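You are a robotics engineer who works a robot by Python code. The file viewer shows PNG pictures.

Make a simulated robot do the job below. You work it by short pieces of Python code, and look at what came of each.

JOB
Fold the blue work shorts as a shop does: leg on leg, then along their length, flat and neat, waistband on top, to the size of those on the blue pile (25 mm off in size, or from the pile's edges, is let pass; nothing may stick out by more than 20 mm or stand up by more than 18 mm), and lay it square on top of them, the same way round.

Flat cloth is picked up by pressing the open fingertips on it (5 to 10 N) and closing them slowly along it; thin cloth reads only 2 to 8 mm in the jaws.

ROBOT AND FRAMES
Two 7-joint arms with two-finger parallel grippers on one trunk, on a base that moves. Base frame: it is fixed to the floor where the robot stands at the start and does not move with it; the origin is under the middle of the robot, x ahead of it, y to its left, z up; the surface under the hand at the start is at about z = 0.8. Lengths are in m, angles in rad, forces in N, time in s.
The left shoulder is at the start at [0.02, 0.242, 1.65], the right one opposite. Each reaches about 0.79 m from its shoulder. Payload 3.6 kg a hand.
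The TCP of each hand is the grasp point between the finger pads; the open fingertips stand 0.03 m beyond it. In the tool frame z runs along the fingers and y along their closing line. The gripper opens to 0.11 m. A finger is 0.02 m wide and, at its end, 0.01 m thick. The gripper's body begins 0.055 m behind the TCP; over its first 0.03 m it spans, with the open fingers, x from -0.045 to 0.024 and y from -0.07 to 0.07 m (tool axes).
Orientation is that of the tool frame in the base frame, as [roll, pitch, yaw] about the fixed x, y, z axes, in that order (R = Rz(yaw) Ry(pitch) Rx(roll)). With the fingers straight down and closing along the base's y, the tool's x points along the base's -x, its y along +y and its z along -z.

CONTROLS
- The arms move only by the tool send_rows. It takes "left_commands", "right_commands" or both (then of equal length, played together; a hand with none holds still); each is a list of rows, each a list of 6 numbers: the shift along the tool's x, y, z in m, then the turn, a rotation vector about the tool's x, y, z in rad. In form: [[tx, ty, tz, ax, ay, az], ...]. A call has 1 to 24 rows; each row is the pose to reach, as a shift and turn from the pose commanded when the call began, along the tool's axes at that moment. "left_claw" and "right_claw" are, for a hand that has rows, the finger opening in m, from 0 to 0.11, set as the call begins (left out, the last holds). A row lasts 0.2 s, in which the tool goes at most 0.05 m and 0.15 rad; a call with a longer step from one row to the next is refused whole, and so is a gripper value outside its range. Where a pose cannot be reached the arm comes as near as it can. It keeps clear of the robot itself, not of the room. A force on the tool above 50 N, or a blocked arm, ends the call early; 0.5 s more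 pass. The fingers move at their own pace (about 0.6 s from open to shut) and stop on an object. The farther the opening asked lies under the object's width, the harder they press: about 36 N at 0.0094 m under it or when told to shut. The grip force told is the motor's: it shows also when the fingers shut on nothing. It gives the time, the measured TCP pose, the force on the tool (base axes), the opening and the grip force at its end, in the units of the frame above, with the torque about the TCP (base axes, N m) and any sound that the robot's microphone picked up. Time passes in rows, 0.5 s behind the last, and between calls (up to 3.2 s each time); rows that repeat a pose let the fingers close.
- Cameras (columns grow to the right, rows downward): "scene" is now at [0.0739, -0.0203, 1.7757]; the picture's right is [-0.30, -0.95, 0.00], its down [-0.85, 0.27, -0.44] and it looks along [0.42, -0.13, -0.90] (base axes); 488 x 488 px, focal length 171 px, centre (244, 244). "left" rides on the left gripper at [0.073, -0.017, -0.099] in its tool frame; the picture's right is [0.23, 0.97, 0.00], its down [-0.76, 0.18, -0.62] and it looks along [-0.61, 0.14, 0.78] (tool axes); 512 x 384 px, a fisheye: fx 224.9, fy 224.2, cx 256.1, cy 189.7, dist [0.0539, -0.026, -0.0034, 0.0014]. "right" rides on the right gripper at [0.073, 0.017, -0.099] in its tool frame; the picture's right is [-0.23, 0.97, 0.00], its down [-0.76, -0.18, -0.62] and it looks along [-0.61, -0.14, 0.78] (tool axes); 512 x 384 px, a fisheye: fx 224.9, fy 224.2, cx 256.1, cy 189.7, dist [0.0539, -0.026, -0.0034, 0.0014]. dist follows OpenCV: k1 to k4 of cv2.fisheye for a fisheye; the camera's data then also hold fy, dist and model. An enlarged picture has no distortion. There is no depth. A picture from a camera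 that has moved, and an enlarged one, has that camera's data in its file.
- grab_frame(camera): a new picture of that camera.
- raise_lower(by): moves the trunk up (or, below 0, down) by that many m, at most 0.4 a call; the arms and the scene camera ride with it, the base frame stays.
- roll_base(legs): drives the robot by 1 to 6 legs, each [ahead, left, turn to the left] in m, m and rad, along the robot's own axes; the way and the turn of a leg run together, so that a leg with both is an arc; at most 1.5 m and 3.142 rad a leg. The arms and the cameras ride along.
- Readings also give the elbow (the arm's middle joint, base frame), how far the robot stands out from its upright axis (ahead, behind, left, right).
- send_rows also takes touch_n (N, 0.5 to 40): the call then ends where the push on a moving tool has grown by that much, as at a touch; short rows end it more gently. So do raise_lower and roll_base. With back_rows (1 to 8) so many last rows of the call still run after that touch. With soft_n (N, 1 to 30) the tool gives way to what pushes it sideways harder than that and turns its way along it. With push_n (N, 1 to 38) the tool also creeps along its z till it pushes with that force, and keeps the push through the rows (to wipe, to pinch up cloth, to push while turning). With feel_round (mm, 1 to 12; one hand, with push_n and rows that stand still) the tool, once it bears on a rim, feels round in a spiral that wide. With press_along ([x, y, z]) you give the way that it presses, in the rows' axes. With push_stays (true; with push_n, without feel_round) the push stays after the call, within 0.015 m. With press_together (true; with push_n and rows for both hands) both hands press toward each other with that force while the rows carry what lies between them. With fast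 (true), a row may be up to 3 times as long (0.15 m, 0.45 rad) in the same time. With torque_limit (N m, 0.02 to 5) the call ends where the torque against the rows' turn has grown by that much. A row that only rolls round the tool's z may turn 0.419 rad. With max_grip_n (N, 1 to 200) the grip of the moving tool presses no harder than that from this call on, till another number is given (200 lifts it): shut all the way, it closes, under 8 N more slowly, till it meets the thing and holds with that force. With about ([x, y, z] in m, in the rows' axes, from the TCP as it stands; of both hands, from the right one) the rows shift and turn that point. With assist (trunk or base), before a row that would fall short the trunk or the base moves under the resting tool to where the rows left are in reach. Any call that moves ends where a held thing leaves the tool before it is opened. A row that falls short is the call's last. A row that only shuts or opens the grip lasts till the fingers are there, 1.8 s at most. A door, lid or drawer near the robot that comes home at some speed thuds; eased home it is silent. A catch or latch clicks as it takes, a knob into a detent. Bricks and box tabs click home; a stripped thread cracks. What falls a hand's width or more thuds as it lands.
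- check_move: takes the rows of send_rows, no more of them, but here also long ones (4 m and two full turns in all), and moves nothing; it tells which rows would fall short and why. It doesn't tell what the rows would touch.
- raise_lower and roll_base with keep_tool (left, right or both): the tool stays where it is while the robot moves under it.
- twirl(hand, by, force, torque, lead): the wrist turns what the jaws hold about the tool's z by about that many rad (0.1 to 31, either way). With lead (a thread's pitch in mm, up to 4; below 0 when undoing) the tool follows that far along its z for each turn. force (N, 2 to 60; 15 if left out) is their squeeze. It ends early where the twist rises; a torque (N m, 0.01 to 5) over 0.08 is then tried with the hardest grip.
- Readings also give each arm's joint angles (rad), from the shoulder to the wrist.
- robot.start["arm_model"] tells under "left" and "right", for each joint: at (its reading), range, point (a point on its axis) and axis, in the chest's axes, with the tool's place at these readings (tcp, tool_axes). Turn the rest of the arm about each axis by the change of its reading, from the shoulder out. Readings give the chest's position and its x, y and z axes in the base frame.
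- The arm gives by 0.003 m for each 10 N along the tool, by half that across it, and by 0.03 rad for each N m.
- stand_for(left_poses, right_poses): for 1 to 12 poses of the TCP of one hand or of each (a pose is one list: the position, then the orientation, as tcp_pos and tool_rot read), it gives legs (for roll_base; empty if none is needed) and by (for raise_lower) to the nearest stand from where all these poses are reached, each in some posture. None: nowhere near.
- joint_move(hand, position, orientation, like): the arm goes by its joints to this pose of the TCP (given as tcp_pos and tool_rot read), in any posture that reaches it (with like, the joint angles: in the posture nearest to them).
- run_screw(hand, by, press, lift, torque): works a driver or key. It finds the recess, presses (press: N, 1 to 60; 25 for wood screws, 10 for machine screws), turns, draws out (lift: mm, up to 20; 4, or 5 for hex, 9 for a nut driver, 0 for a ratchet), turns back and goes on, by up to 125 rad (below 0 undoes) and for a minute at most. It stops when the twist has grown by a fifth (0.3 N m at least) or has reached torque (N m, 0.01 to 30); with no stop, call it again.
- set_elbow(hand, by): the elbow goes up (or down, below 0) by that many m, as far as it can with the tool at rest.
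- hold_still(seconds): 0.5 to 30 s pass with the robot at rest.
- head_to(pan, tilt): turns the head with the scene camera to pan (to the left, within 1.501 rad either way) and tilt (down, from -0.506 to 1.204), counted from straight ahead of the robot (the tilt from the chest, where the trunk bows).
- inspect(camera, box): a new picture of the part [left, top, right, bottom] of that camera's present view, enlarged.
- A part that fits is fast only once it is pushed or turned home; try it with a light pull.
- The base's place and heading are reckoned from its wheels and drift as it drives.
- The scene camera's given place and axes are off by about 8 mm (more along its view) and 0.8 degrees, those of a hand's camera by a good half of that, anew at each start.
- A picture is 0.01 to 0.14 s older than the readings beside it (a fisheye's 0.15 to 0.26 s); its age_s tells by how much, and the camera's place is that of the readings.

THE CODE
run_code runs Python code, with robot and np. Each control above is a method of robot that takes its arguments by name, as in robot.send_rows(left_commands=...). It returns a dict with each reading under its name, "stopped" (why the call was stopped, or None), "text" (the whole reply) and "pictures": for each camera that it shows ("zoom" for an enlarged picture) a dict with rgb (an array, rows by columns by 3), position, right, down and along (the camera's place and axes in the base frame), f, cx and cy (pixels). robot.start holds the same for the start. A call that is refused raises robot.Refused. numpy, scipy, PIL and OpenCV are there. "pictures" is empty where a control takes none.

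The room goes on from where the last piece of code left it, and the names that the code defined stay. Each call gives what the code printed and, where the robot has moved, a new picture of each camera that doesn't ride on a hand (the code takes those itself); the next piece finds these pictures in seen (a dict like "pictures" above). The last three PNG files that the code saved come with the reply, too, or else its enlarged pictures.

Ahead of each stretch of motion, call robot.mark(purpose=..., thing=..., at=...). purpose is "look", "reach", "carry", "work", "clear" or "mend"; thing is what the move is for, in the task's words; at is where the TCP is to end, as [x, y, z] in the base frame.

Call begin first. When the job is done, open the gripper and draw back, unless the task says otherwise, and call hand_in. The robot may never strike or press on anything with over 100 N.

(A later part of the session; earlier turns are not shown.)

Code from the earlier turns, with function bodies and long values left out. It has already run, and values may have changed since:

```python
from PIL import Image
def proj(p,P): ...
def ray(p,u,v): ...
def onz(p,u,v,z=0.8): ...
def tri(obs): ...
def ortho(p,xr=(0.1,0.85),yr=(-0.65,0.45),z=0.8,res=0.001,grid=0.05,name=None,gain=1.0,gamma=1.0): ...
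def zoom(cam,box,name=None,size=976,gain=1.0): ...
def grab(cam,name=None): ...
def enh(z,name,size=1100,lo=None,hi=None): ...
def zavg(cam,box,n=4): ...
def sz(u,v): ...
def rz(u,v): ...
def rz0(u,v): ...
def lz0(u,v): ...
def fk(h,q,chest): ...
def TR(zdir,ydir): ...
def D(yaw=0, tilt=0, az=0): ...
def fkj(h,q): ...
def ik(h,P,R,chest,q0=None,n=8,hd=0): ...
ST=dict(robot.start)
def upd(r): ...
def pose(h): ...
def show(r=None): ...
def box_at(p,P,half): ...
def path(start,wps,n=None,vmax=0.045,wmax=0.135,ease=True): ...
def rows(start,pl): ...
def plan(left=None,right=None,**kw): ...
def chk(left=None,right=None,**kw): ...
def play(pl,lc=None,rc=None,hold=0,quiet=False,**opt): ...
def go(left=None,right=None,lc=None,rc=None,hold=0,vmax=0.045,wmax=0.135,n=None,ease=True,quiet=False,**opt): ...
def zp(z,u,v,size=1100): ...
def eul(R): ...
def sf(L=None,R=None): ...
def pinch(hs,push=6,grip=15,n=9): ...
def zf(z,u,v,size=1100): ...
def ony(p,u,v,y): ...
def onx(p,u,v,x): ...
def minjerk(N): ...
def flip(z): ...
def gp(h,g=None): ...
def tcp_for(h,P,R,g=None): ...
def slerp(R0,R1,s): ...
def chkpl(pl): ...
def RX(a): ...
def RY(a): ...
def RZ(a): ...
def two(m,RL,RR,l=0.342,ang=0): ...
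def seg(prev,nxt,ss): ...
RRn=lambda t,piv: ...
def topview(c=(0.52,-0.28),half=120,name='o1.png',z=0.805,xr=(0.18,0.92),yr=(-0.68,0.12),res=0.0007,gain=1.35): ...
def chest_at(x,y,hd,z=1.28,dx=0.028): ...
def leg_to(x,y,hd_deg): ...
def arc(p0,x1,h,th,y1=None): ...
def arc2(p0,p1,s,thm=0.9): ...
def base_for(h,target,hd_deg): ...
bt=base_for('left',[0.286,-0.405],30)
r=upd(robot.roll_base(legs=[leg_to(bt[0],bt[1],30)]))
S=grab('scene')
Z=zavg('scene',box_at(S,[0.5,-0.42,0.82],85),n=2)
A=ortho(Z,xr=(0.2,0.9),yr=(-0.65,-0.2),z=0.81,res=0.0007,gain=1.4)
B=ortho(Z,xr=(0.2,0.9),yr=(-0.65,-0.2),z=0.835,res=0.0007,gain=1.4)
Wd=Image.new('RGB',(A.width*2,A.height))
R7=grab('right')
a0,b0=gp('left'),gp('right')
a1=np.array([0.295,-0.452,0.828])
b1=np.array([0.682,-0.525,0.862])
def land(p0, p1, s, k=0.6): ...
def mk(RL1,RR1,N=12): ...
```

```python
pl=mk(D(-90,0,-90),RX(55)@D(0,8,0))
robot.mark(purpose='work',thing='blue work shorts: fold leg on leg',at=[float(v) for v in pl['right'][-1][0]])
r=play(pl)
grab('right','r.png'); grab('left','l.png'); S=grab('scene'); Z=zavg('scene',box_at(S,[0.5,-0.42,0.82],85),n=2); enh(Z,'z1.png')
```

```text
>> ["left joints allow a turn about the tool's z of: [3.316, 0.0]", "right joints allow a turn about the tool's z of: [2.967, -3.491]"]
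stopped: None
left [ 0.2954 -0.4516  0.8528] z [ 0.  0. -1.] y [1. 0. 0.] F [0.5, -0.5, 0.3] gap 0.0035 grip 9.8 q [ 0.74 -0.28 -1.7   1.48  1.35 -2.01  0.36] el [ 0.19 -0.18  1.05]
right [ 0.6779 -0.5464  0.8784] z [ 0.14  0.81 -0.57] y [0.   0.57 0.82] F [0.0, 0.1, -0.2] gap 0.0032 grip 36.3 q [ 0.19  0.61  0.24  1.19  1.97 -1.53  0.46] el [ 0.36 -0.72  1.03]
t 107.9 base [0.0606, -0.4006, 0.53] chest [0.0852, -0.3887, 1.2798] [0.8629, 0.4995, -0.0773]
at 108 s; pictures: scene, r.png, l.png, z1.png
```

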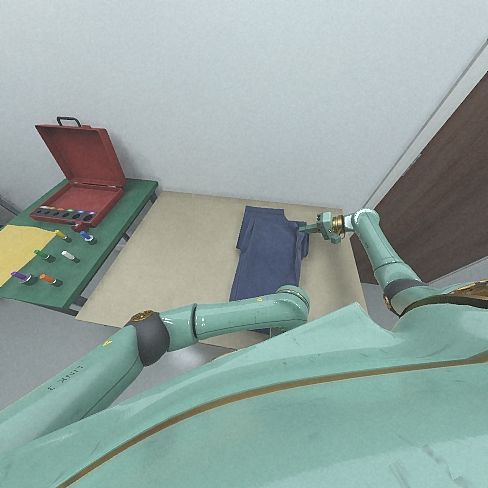

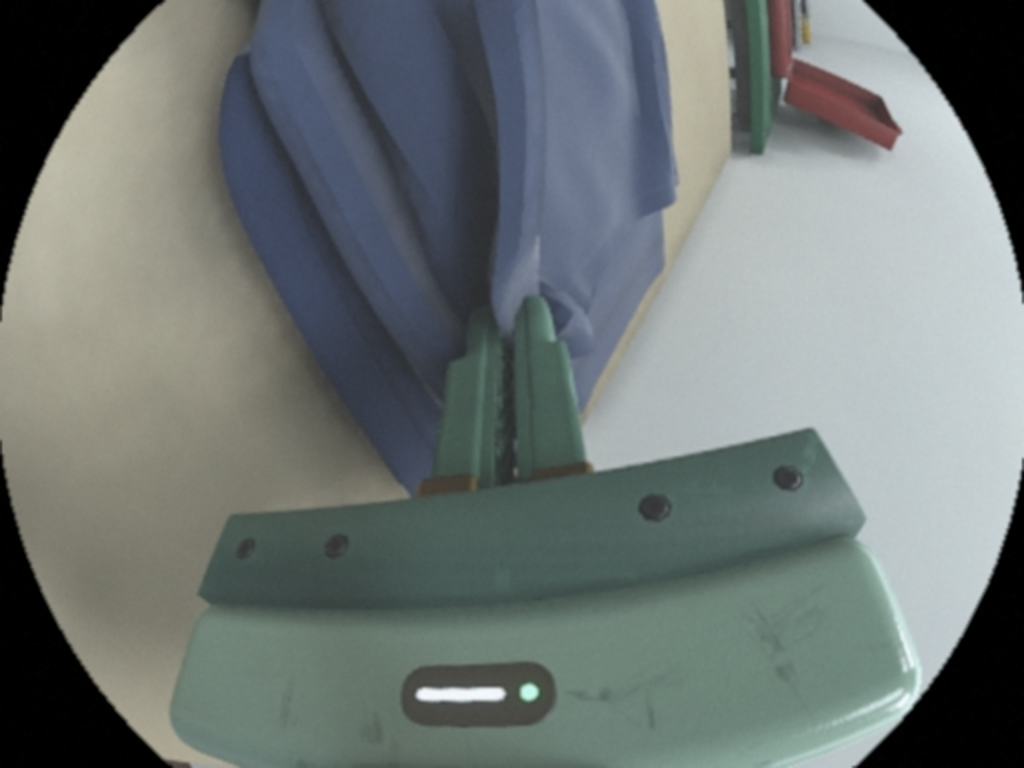

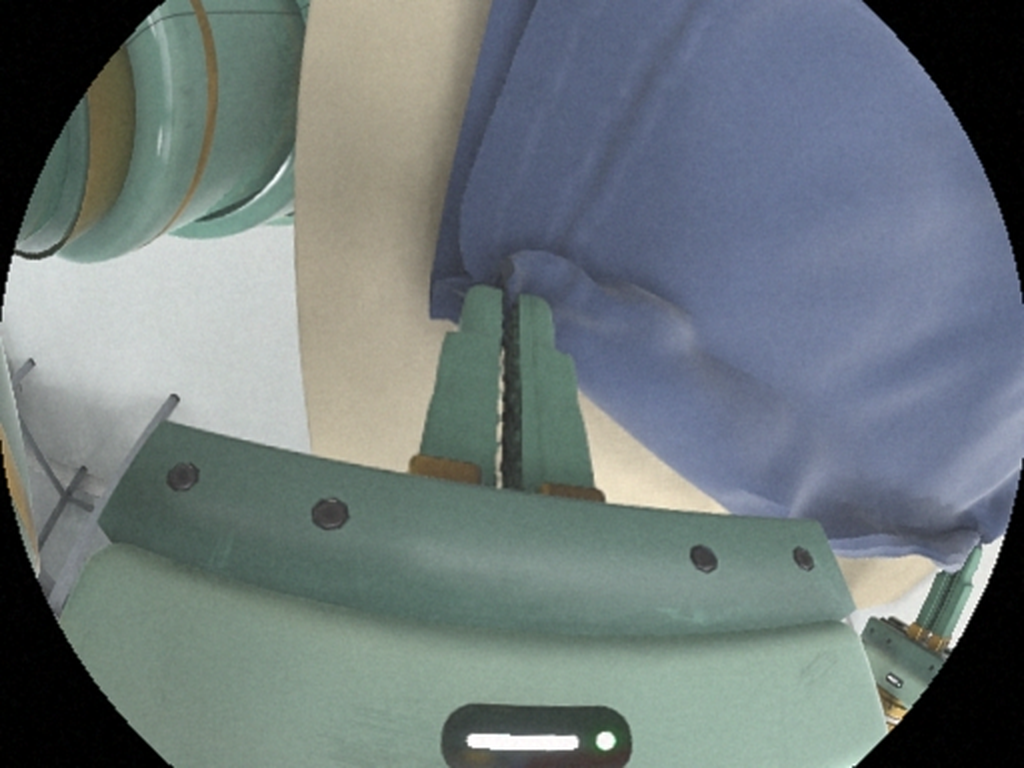

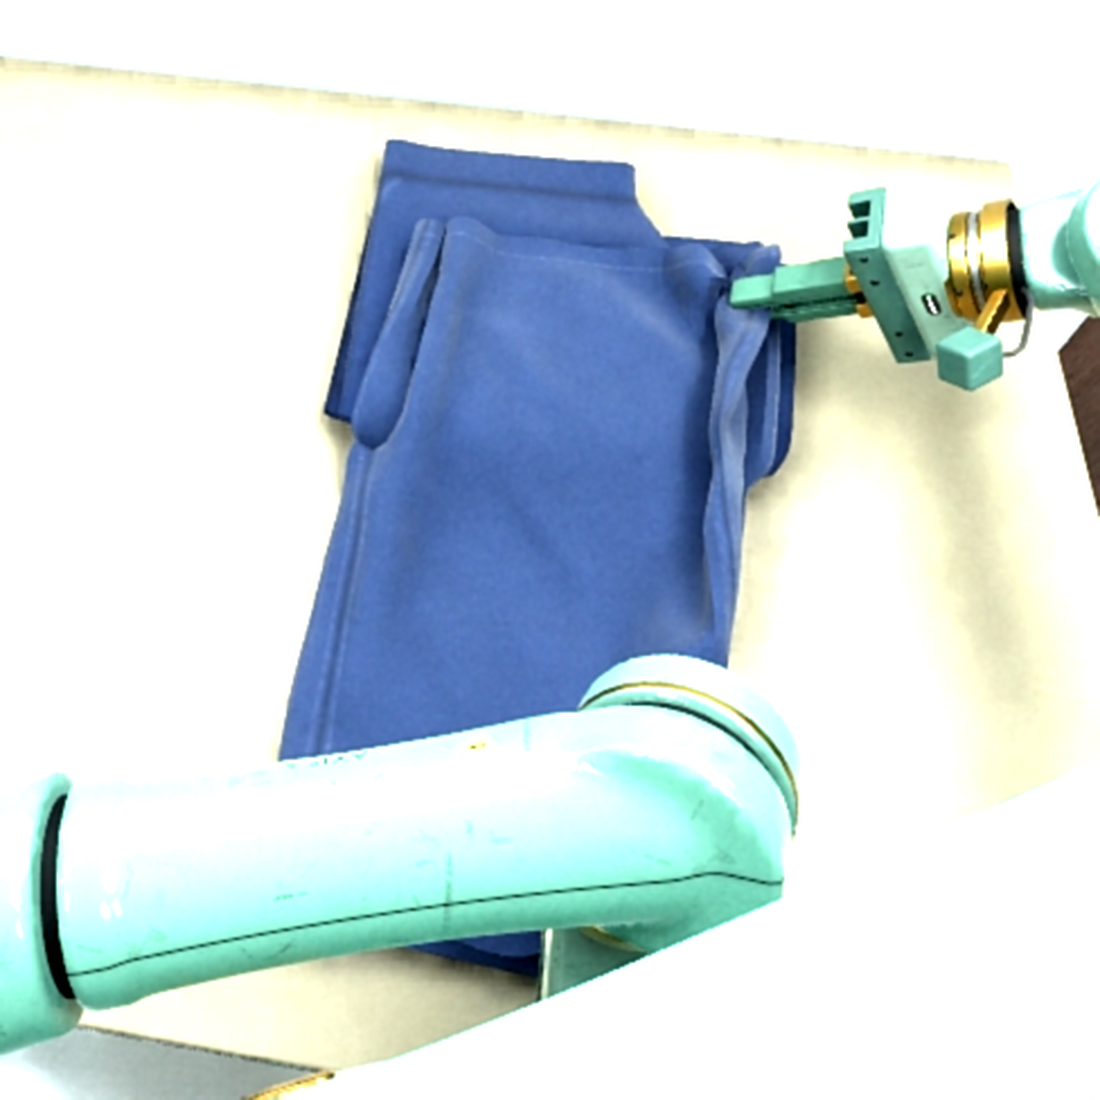

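```python
pL,RL=pose('left'); pR,RR=pose('right')
robot.mark(purpose='clear',thing='blue work shorts, folded leg on leg',at=[0.32,-0.33,0.97])
pL1=pL+np.array([-0.005,0,-0.002])
r=play({'left':[(pL1,RL)]*3,'right':[(pR,RR)]*3},lc=0.026,rc=0.024,quiet=True)
pL,RL=pose('left'); pR,RR=pose('right')
WL=[(pL+np.array([0.003,0.005,0.05]),RL),([0.34,-0.33,0.95],D(-70,15,-70)),([0.36,-0.16,0.97],D(-30,25,-60))]
WR=[(pR-RR[:,2]*0.05+np.array([0,0,0.005]),RR),([0.60,-0.60,0.97],RX(35)@D(10,8,0)),([0.50,-0.52,1.0],D(25,15,90))]
chk(left=WL,right=WR)
```

```text
  >> ["left joints allow a turn about the tool's z of: [3.316, 0.0]", "right joints allow a turn about the tool's z of: [2.967, -3.491]"]
12 rows: every row is in reach
at 109 s; pictures: scene
```

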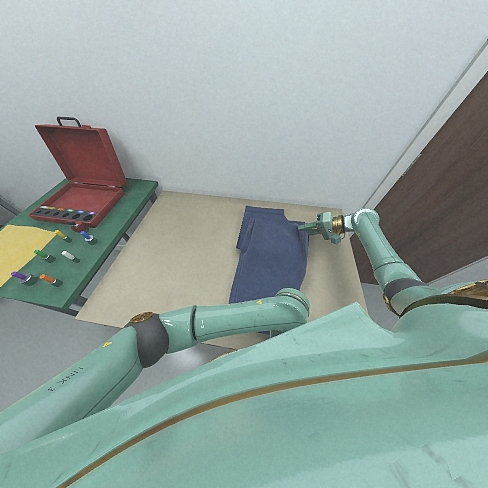

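```python
def rel2w(rel,R):
    bx,by,bh=ST['robot x, y, heading']; Q=RZ(np.degrees(bh)); return (Q@np.array(rel,float)+np.array([bx,by,0]),Q@R)
WL=[(pL+np.array([0.003,0.005,0.05]),RL),([0.33,-0.30,0.94],D(-45,15,-70)),rel2w([0.37,0.16,0.96],RX(-18)@D(0,5,0))]
WR=[(pR-RR[:,2]*0.05+np.array([0,0,0.005]),RR),([0.60,-0.58,0.96],RX(35)@D(10,8,0)),rel2w([0.37,-0.20,0.96],RX(18)@D(0,5,0))]
r=chk(left=WL,right=WR)
if 'every row' in r['text']:
    robot.mark(purpose='reach',thing='waistband of the blue work shorts',at=[0.27,-0.21,0.96])
    go(left=WL,right=WR)
    r=upd(robot.roll_base(legs=[leg_to(-0.10,-0.37,0)])); show(r)
    Z=topview(c=(0.52,-0.42),half=85,xr=(0.18,0.9),yr=(-0.7,-0.15),z=0.815,res=0.00065); enh(Z,'z1.png')
```

```text
17 rows: every row is in reach
  >> ["left joints allow a turn about the tool's z of: [4.538, -1.396]", "right joints allow a turn about the tool's z of: [1.396, -4.538]"]
stopped: None
left [ 0.3006 -0.075   0.9591] z [ 0.23 -0.22 -0.95] y [-0.48  0.82 -0.31] F [-0.7, -0.2, -1.0] gap 0.0262 grip 0.1 q [ 0.7   0.85 -0.95  2.15  1.6  -1.7   1.6 ] el [-0.    0.09  1.11]
right [ 0.4798 -0.3872  0.9597] z [-0.08  0.31 -0.95] y [-0.49  0.82  0.3 ] F [0.2, -0.5, 0.5] gap 0.0241 grip 0.0 q [ 0.4   0.74 -0.53  2.16  1.67 -2.    1.52] el [ 0.41 -0.71  1.06]
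t 113.8 base [0.0606, -0.4006, 0.53] chest [0.0851, -0.3883, 1.2796] [0.8629, 0.4995, -0.0774]
stopped: None
left [ 0.272  -0.2158  0.9595] z [ 0.08 -0.31 -0.95] y [ 0.01  0.95 -0.31] F [-0.4, 0.3, -1.1] gap 0.0262 grip 0.2 q [ 0.7   0.85 -0.95  2.15  1.6  -1.7   1.6 ] el [0.1  0.08 1.11]
right [ 0.2649 -0.5757  0.9601] z [ 0.09  0.3  -0.95] y [0.   0.95 0.3 ] F [0.0, -0.3, 0.3] gap 0.0241 grip 0.2 q [ 0.4   0.74 -0.53  2.16  1.67 -2.    1.52] el [ 0.04 -0.82  1.06]
t 116.0 base [-0.1028, -0.3716, -0.021] chest [-0.0743, -0.3735, 1.2797] [0.9969, -0.0161, -0.0767]
at 116 s; pictures: scene, o1.png, z1.png
```

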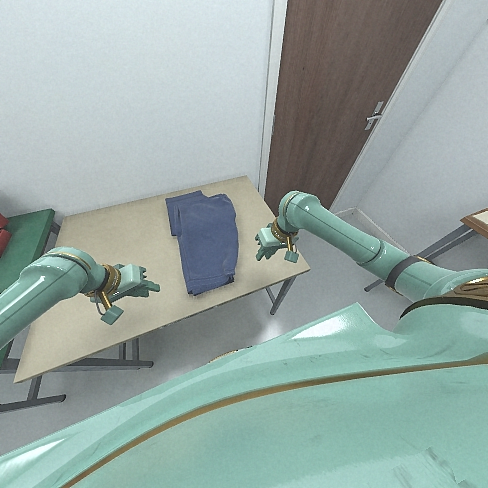

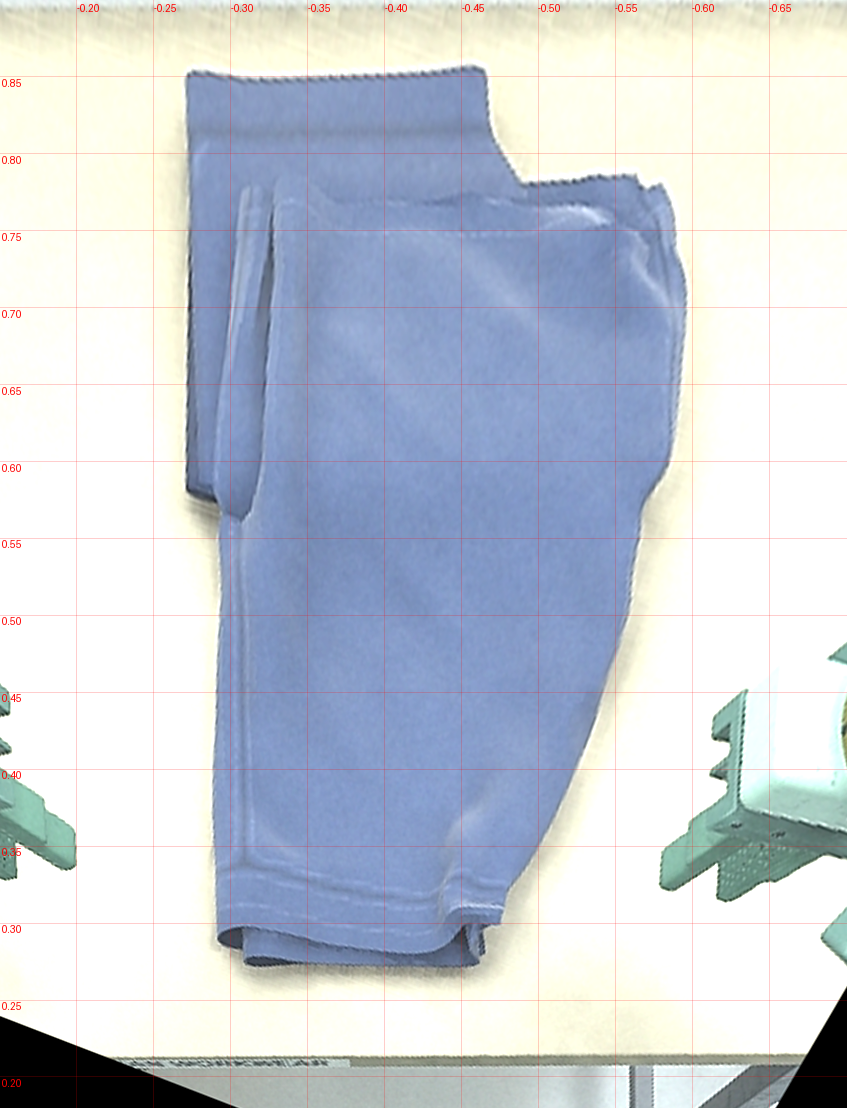

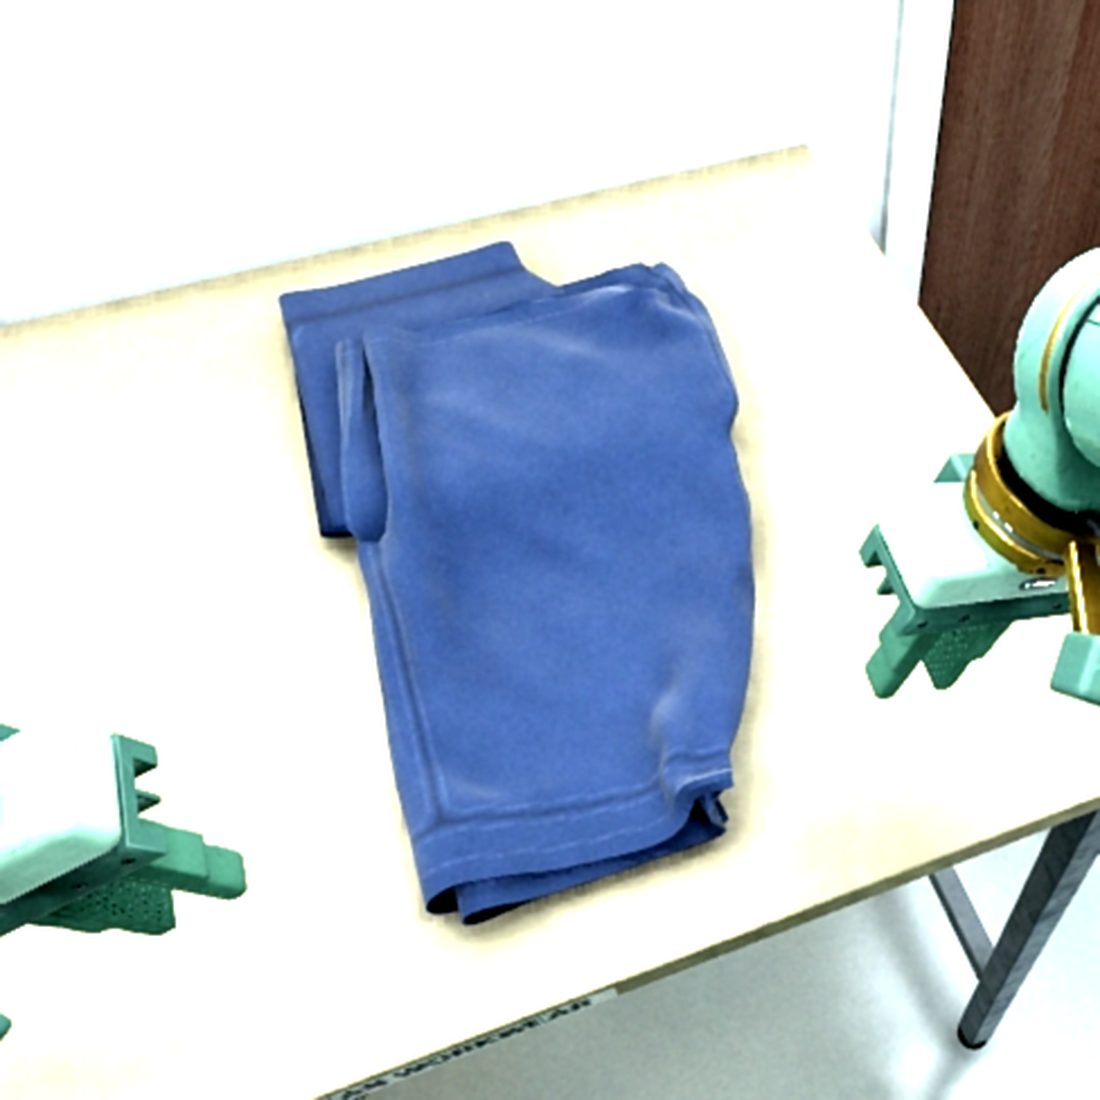

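```python
S=grab('scene')
Za=zavg('scene',box_at(S,[0.30,-0.39,0.81],41)); zz=dict(Za); zz['rgb']=Za['rgb'][100:380,70:420]; enh(zz,'z1.png',1300)
R8=grab('right'); L8=grab('left')
Zb=zavg('right',box_at(R8,[0.30,-0.44,0.82],55)); enh(flip(Zb),'z2.png')
Zc=zavg('left',box_at(L8,[0.30,-0.38,0.82],70)); enh(flip(Zc),'z3.png')
```

```text
at 116 s; pictures: z1.png, z2.png, z3.png
```

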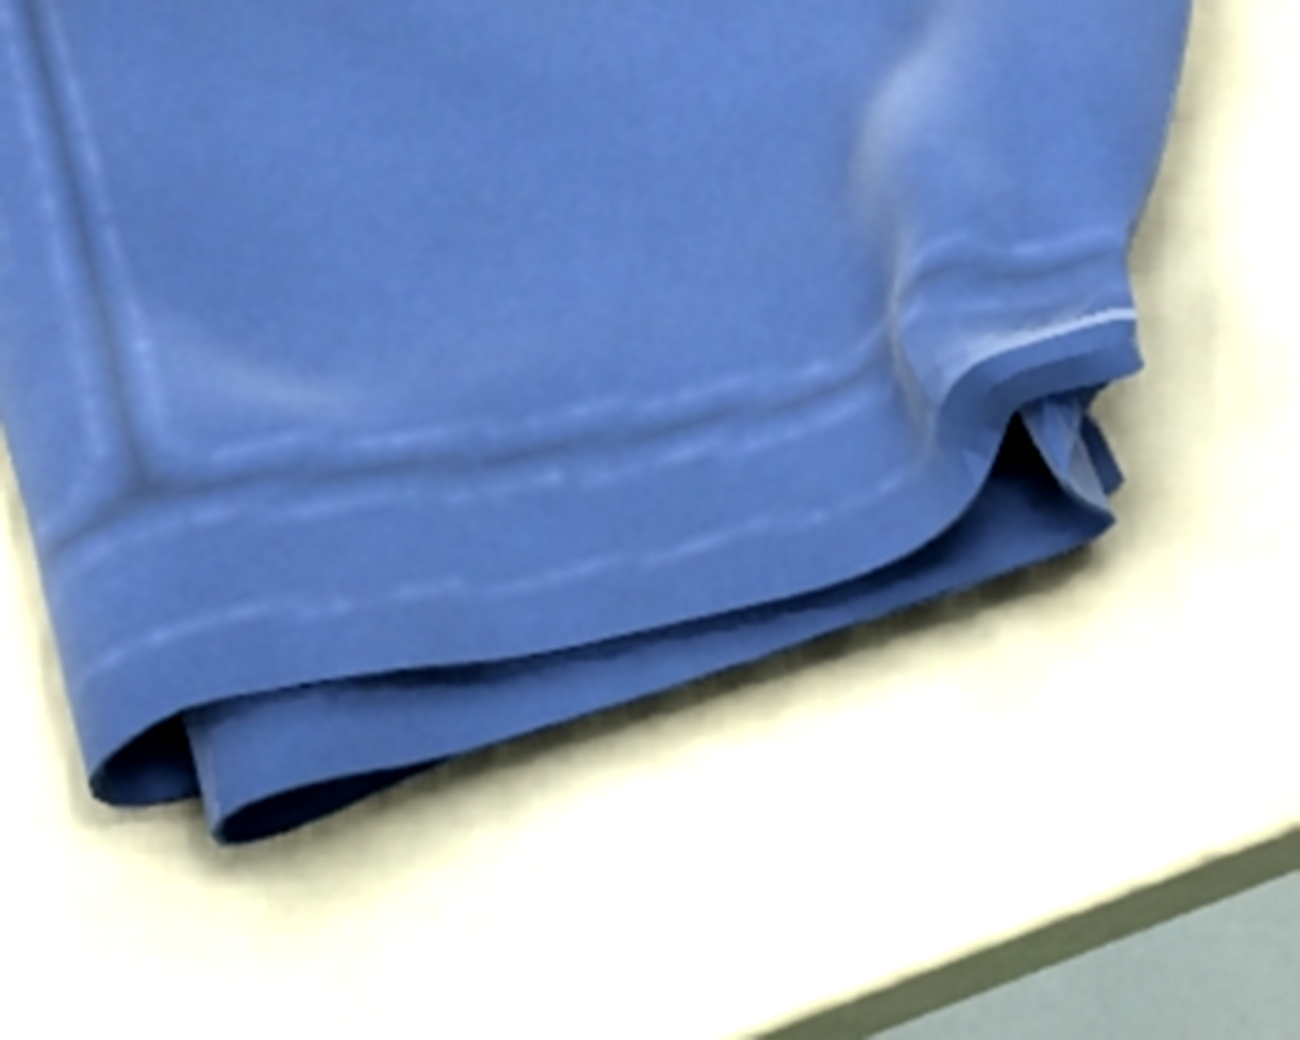

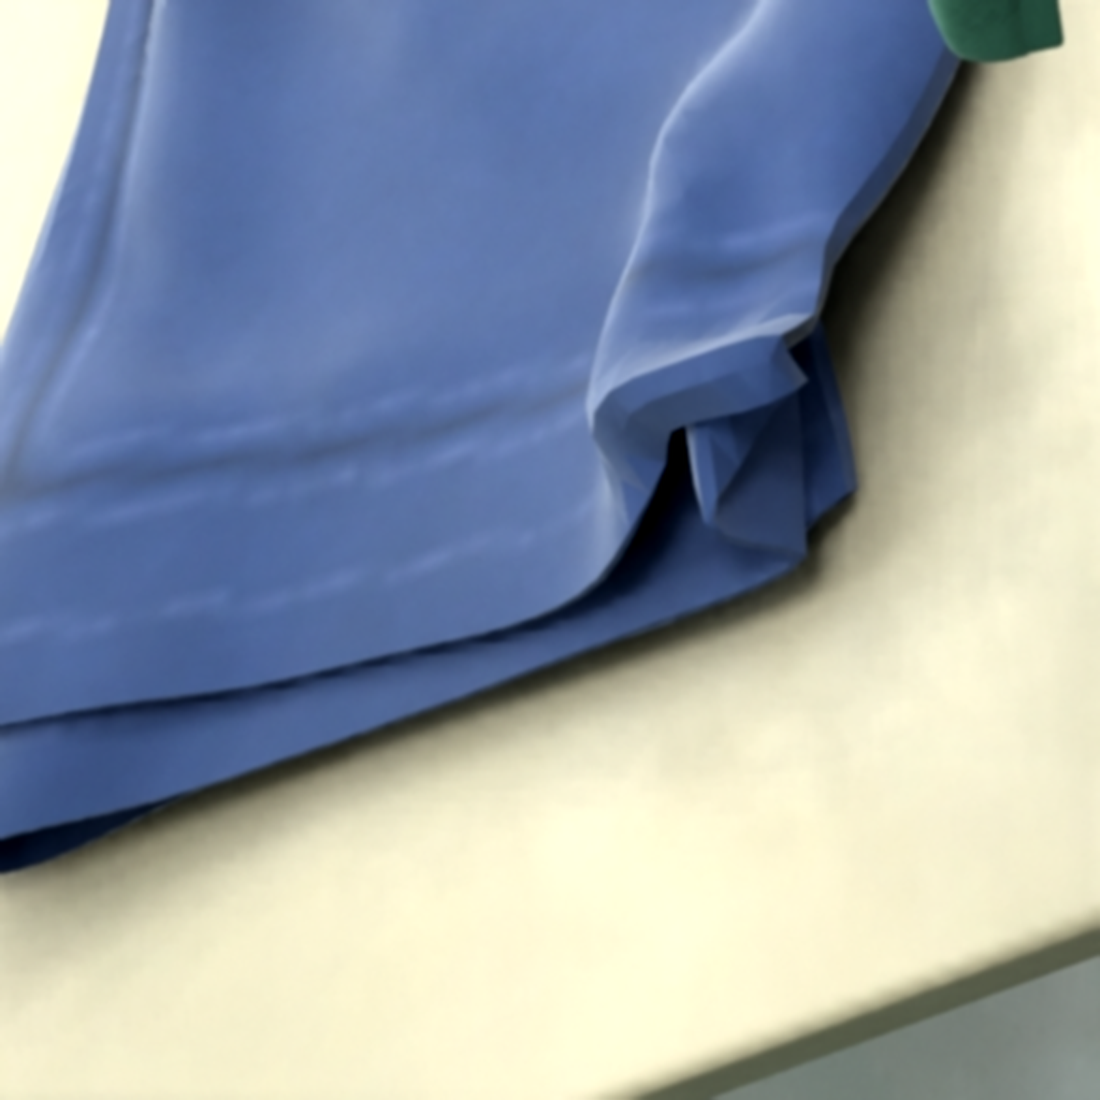

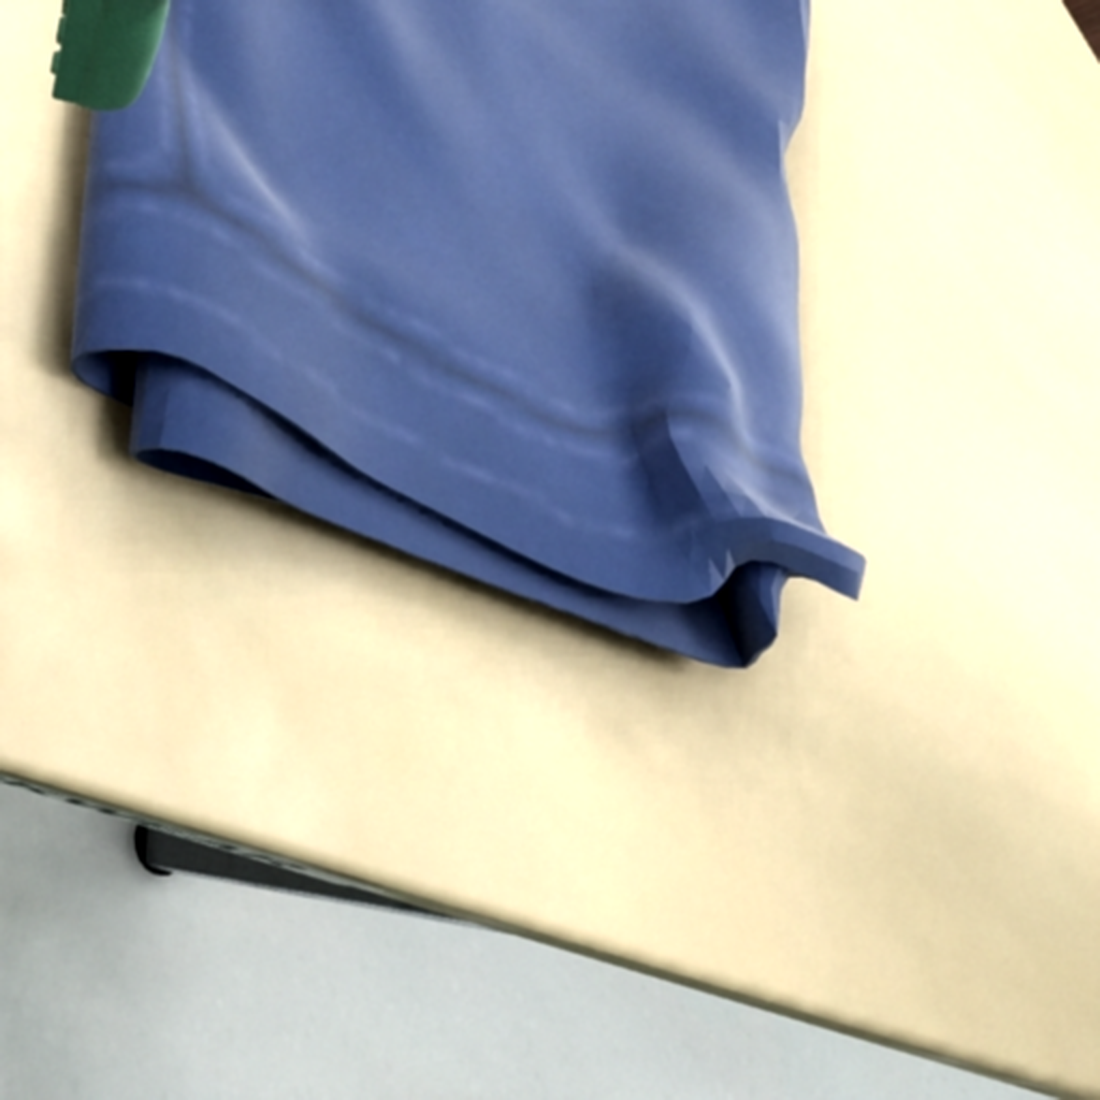

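```python
RLp=D(-90,8,-90); RRp=D(90,8,90)
tl=np.array([0.342,-0.316,0.812]); tr=np.array([0.342,-0.452,0.812])
def tipat(t,R,back=0.0): return (np.array(t,float)-R[:,2]*(0.03+back),R)
WL=[tipat(tl+[0,0,0.05],RLp),tipat(tl,RLp)]; WR=[tipat(tr+[0,0,0.05],RRp),tipat(tr,RRp)]
d=np.array([-0.095,0,0])
chk(left=WL+[tipat(tl+d,RLp)],right=WR+[tipat(tr+d,RRp)])
RLg=RY(-65)@RX(-12)@D(-90); RRg=RRn(65,12)
print(RLg.round(2))
print(sf(L=[tipat([0.205,-0.32,0.808],RLg)],R=[tipat([0.205,-0.45,0.808],RRg)]))
print(sf(L=[tipat([0.205,-0.32,0.808],RLg),tipat(tl,RLp)],R=[tipat([0.205,-0.45,0.808],RRg),tipat(tr,RRp)]))
print(ST['stands out'])
```

```text
18 rows: every row is in reach
[[ 0.19  0.42  0.89]
 [ 0.98  0.   -0.21]
 [-0.09  0.91 -0.41]]
([], 0.0)
([], 0.0)
[0.41, 0.32, 0.54, 0.52]
at 116 s; pictures: scene
```

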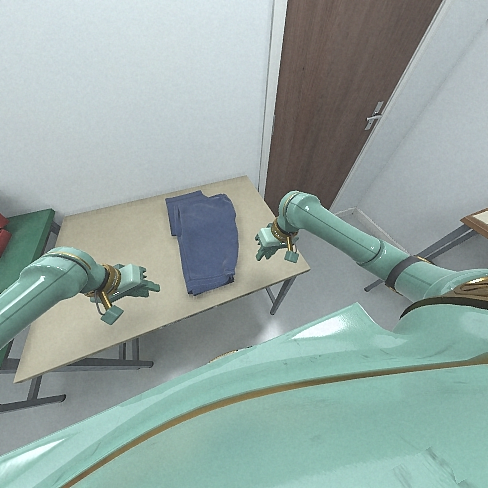

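```python
robot.mark(purpose='reach',thing='waist of the blue work shorts',at=[float(v) for v in WR[-1][0]])
go(left=WL,right=WR,quiet=True)
robot.mark(purpose='work',thing='blue work shorts: slide the waistband to the table edge',at=[float(v) for v in WR[-1][0]+d])
pl={h:[pose(h)]*3+[(pose(h)[0]+np.array([-0.03*s,0,0]),pose(h)[1]) for s in np.linspace(0.2,1,5)] for h in ['left','right']}
r=play(pl,push_n=5,push_stays=True)
S=grab('scene'); Z=zavg('scene',box_at(S,[0.45,-0.40,0.82],70),n=2); enh(Z,'z1.png')
grab('left','l.png'); grab('right','r.png')
```

```text
>> ["left joints allow a turn about the tool's z of: [2.967, -3.316]", "right joints allow a turn about the tool's z of: [3.142, -2.793]"]
  >> ["left joints allow a turn about the tool's z of: [2.967, -3.316]", "right joints allow a turn about the tool's z of: [3.142, -2.967]"]
stopped: None
left [ 0.3131 -0.314   0.8331] z [ 0.   -0.14 -0.99] y [ 1. -0.  0.] F [1.4, 0.2, 5.7] gap 0.0262 grip 0.1 q [ 0.74  0.36 -1.16  1.55  1.34 -1.72 -0.02] el [ 0.15 -0.05  1.05]
right [ 0.313  -0.4558  0.8398] z [ 0.    0.14 -0.99] y [-1.  0. -0.] F [2.5, -0.4, 5.8] gap 0.0238 grip 0.0 q [ 0.57  0.28 -0.87  1.57  1.27 -1.94 -0.12] el [ 0.1  -0.68  1.02]
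t 121.5 base [-0.1025, -0.3717, -0.021] chest [-0.0731, -0.3736, 1.279] [0.9969, -0.0157, -0.0774]
at 122 s; pictures: scene, z1.png, l.png, r.png
```

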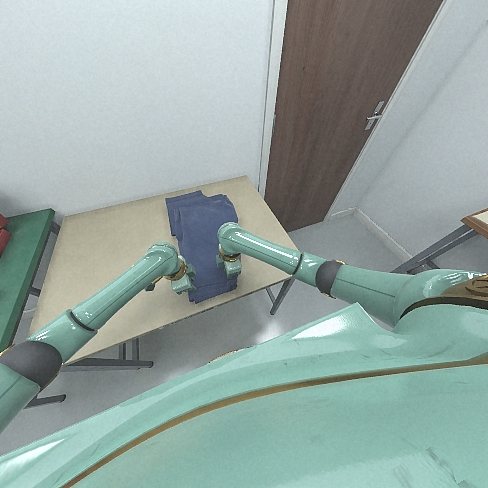

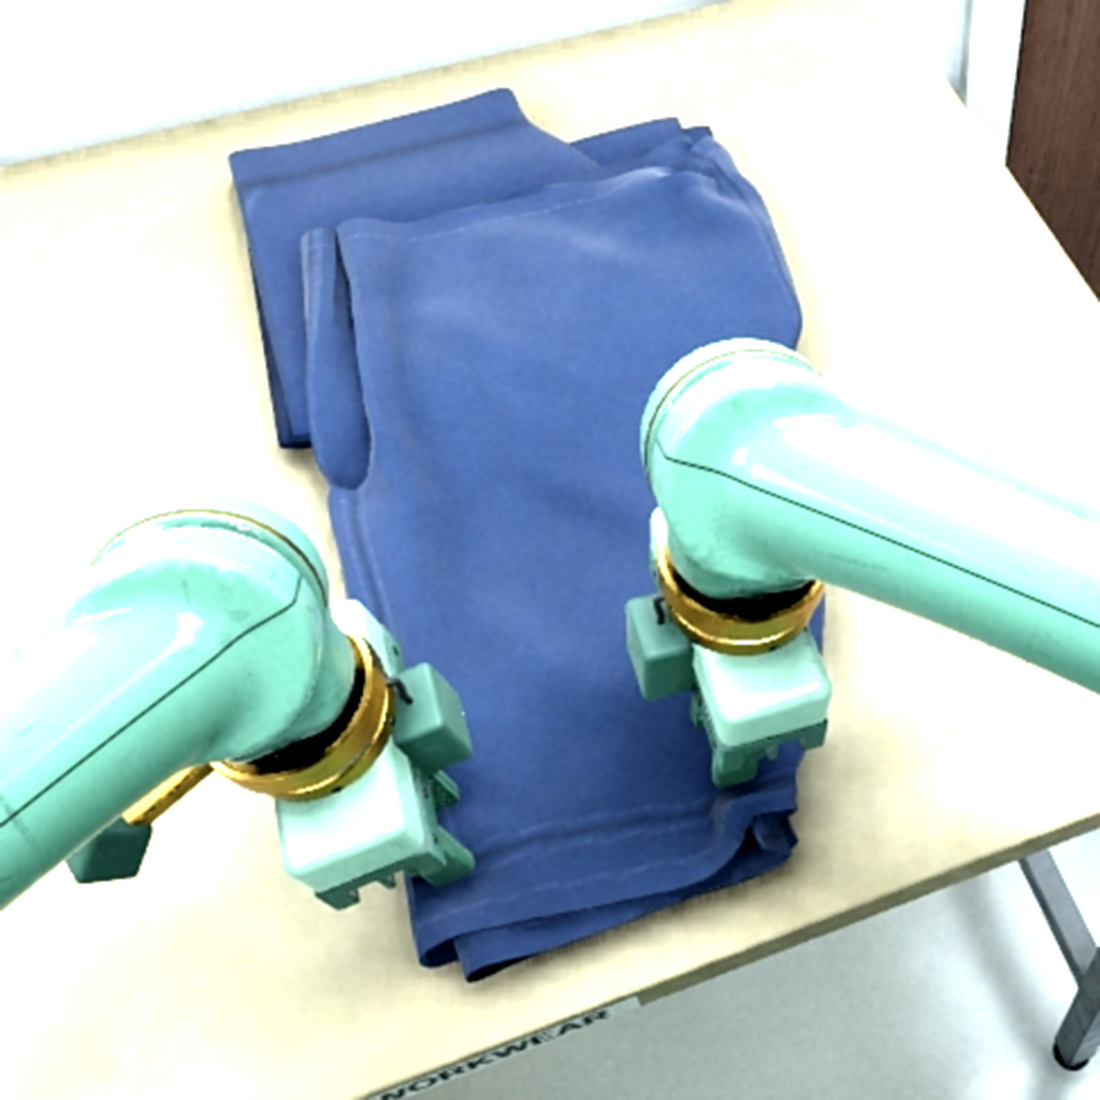

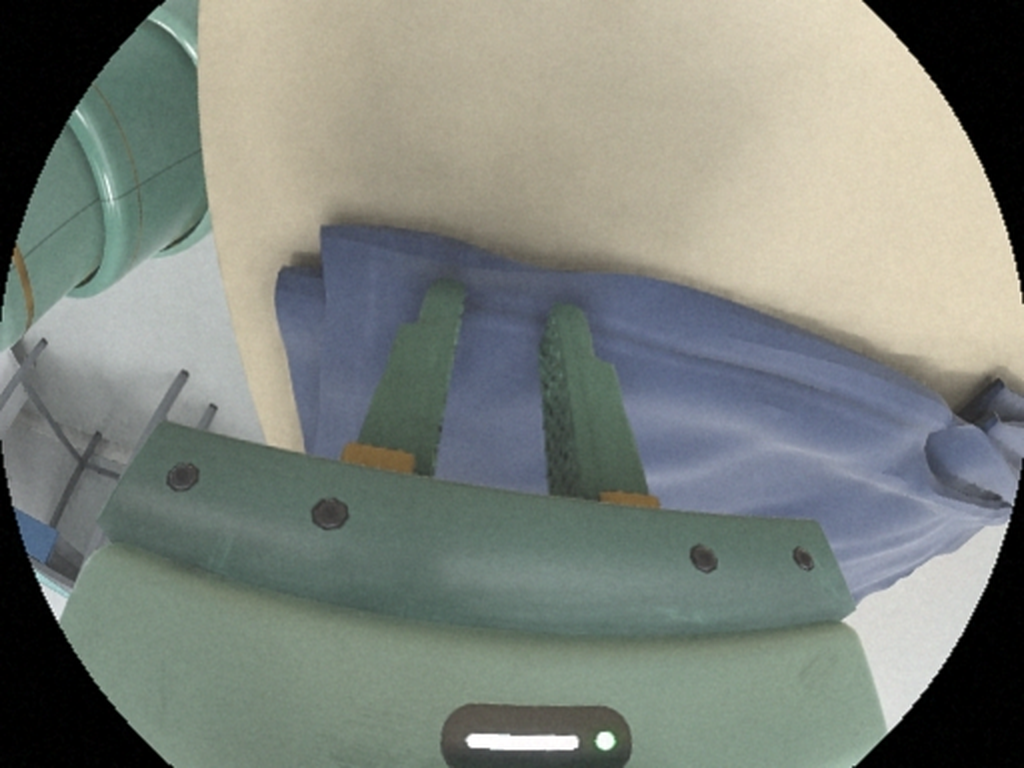

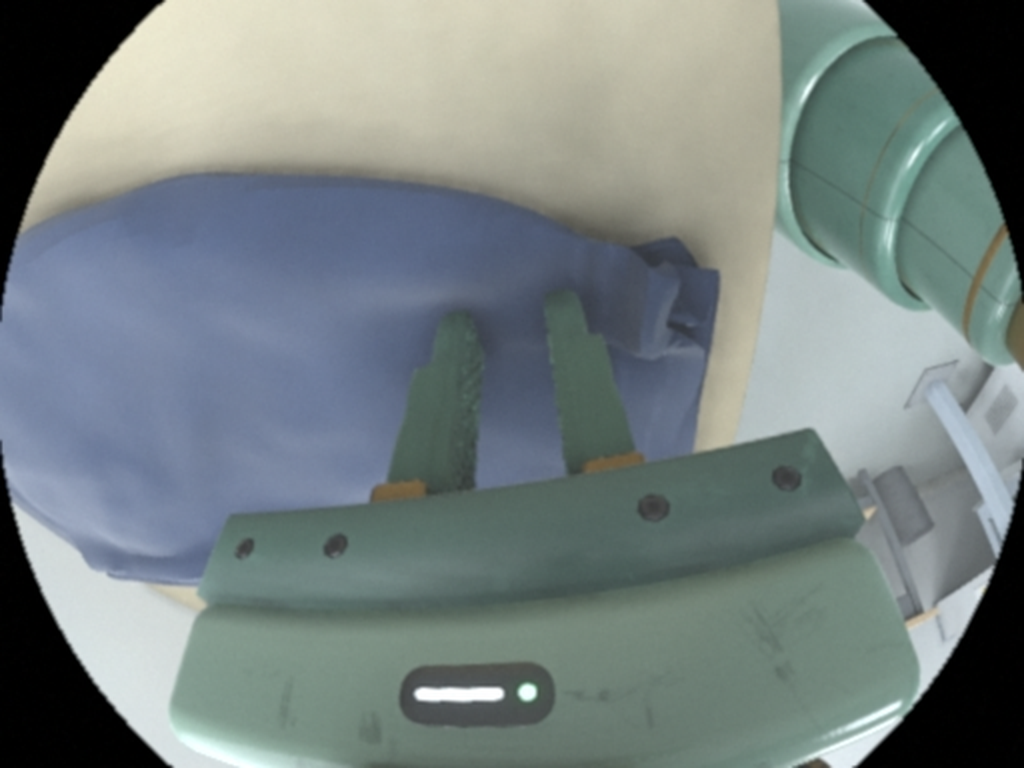

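```python
pl={h:[(pose(h)[0]+np.array([-0.070*s,0,0]),pose(h)[1]) for s in np.linspace(0.1,1,10)] for h in ['left','right']}
r=play(pl,push_n=5,push_stays=True)
S=grab('scene'); Z=zavg('scene',box_at(S,[0.35,-0.40,0.82],70),n=2); enh(Z,'z1.png')
L9=grab('left'); R9=grab('right')
A=ortho(L9,xr=(0.14,0.34),yr=(-0.52,-0.25),z=0.81,res=0.0004,grid=0.02,gain=1.3); B=ortho(R9,xr=(0.14,0.34),yr=(-0.52,-0.25),z=0.81,res=0.0004,grid=0.02,gain=1.3)
C=ortho(Z,xr=(0.14,0.34),yr=(-0.52,-0.25),z=0.81,res=0.0004,grid=0.02,gain=1.3)
def tile(ims,name,cols=2):
    w=max(i.width for i in ims); h=max(i.height for i in ims); n=len(ims); Wd=Image.new('RGB',(w*min(cols,n),h*((n+cols-1)//cols)))
    for k,i in enumerate(ims): Wd.paste(i,(w*(k%cols),h*(k//cols)))
    Wd.save(name)
tile([A,B,C],'o1.png')
```

```text
>> ["left joints allow a turn about the tool's z of: [3.316, -3.316]", "right joints allow a turn about the tool's z of: [2.793, -3.142]"]
stopped: None
left [ 0.2423 -0.3132  0.8333] z [ 0.   -0.14 -0.99] y [ 1. -0.  0.] F [2.4, 0.0, 5.1] gap 0.0262 grip 0.1 q [ 0.65  0.44 -1.22  1.81  1.28 -1.77  0.17] el [ 0.12 -0.02  1.04]
right [ 0.243  -0.4556  0.8396] z [ 0.    0.14 -0.99] y [-1.  0. -0.] F [1.4, -0.7, 4.5] gap 0.0241 grip 0.0 q [ 0.44  0.37 -0.92  1.83  1.25 -1.99  0.04] el [ 0.06 -0.71  1.  ]
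t 124.0 base [-0.1025, -0.3717, -0.021] chest [-0.0734, -0.3736, 1.279] [0.9969, -0.0157, -0.0773]
at 124 s; pictures: scene, z1.png, o1.png
```

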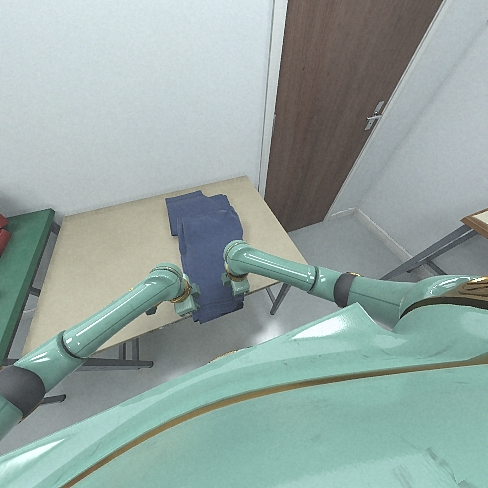

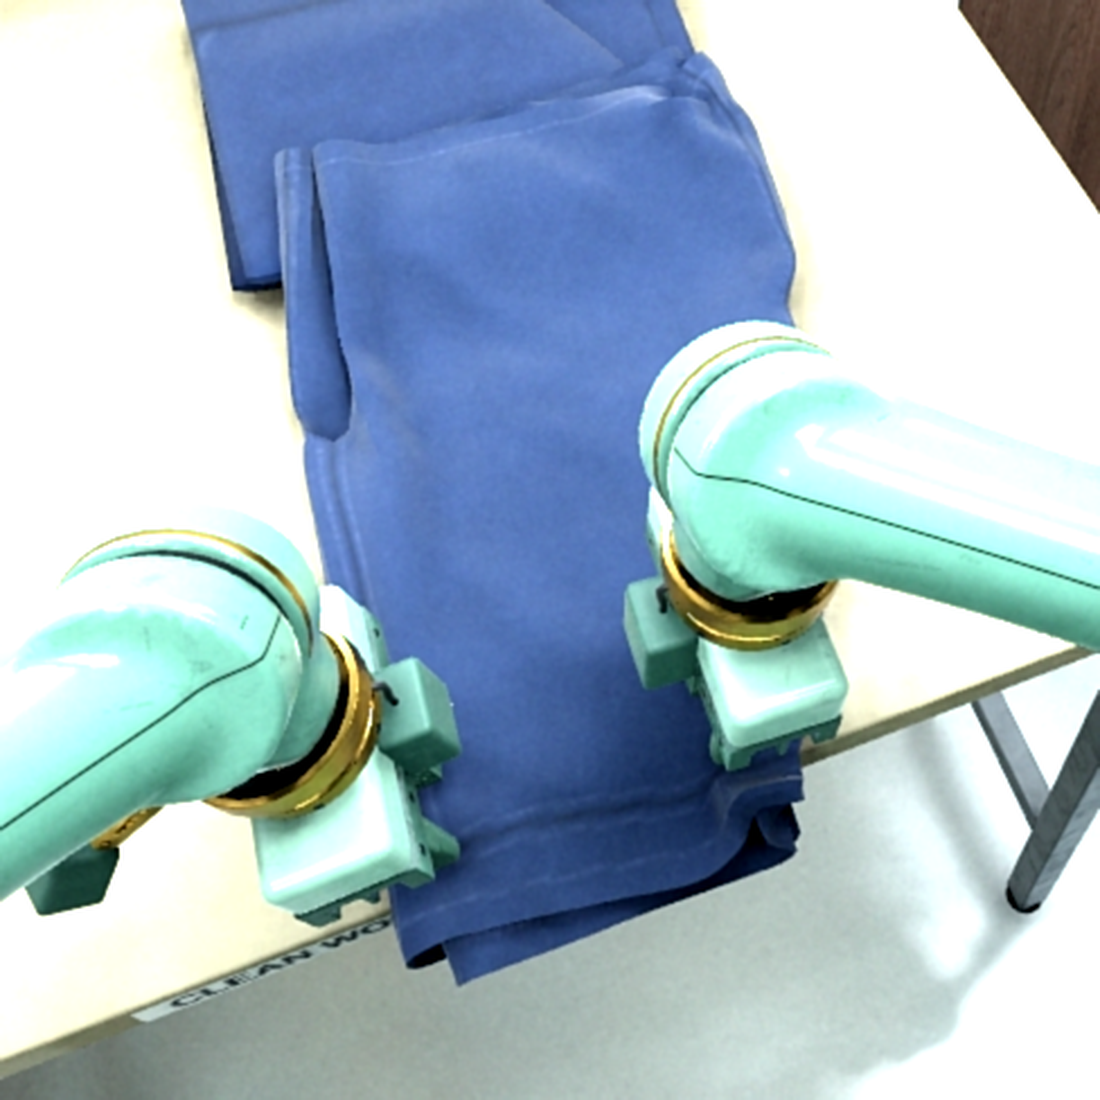

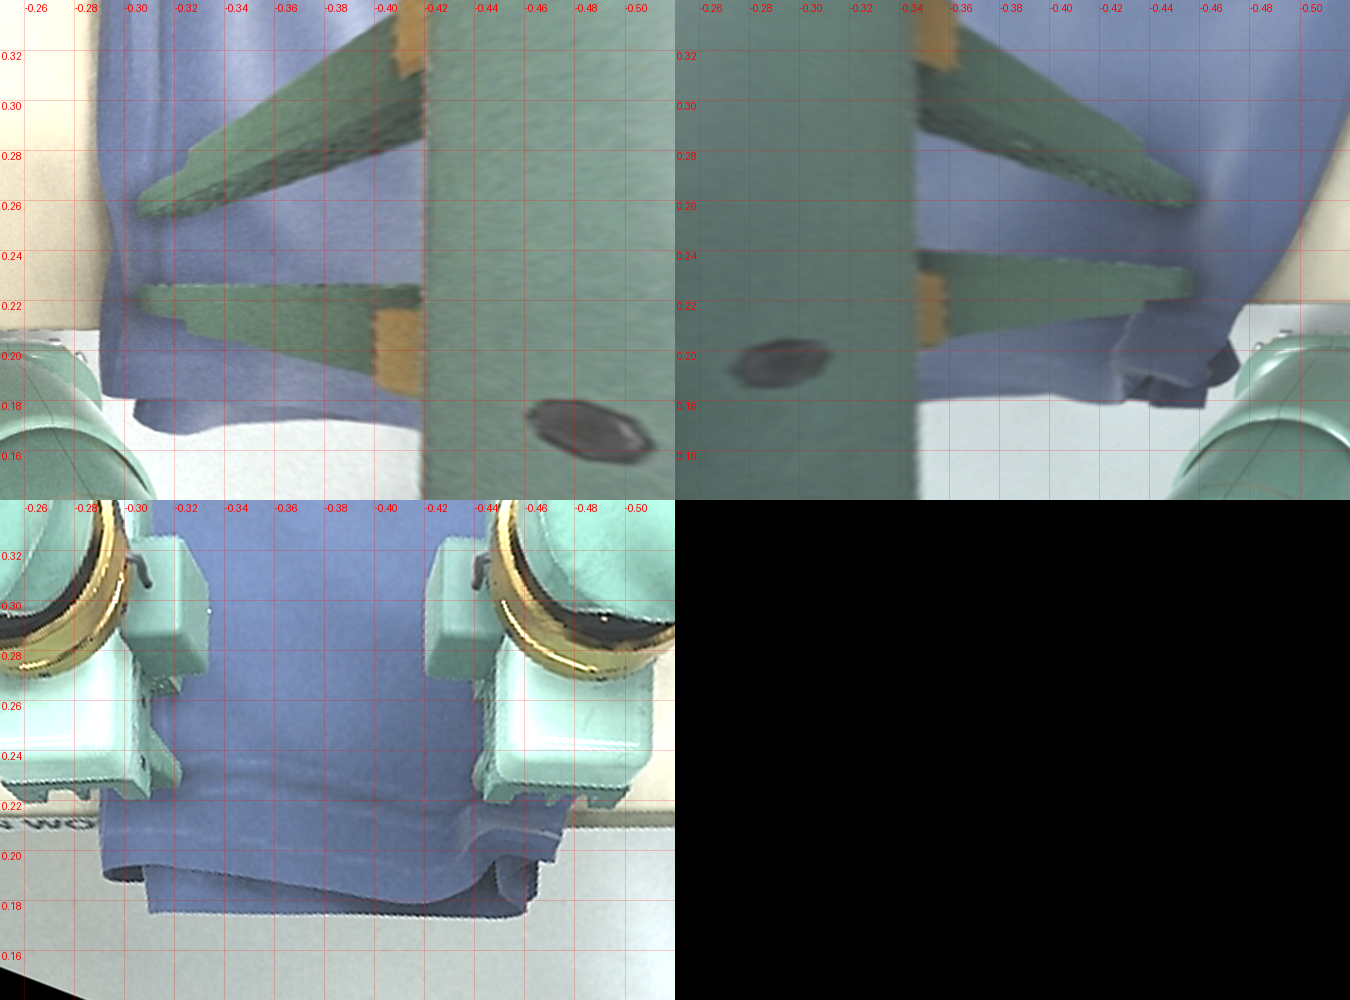

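```python
def RLn(t,piv): return RY(-t)@RX(-piv)@D(-90)
def clamp_paths(t,piv,back=0.055):
    out={}
    for h,R,tp in [('left',RLn(t,piv),np.array([0.2035,-0.323,0.806])),('right',RRn(t,piv),np.array([0.2095,-0.444,0.808]))]:
        p0,R0=pose(h); t0=p0+R0[:,2]*0.03
        zh=R[:,2].copy(); zh[2]*=0.3; zh/=np.linalg.norm(zh)
        pre=tp-zh*back
        out[h]=[tipat(t0+[-0.005,0,0.035],R0),tipat([pre[0]+0.005,pre[1],0.865],slerp(R0,R,0.65)),tipat(pre,R),tipat(tp,R)]
    return out
for t,piv in [(60,15),(60,25),(60,35),(50,25)]:
    C=clamp_paths(t,piv); print(t,piv); chk(left=C['left'],right=C['right'])
```

```text
60 15
11 rows: left hand would fall short: row 5, 6, 7, 8, 9, 10, 11 (row 5: the arm would meet the robot's body; short by 0.007 m and 0.035 rad; another posture of the arm reaches the last pose; with assist the robot looks for a place from which the rows are in reach)
right hand would fall short: row 6, 7, 8, 9, 10 (row 6: the arm would meet the robot's body; short by 0.015 m and 0.122 rad; another posture of the arm reaches the last pose; with assist the robot looks for a place from which the rows are in reach)
60 25
11 rows: every row is in reach
60 35
11 rows: every row is in reach
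50 25
10 rows: every row is in reach
at 124 s; pictures: scene
```

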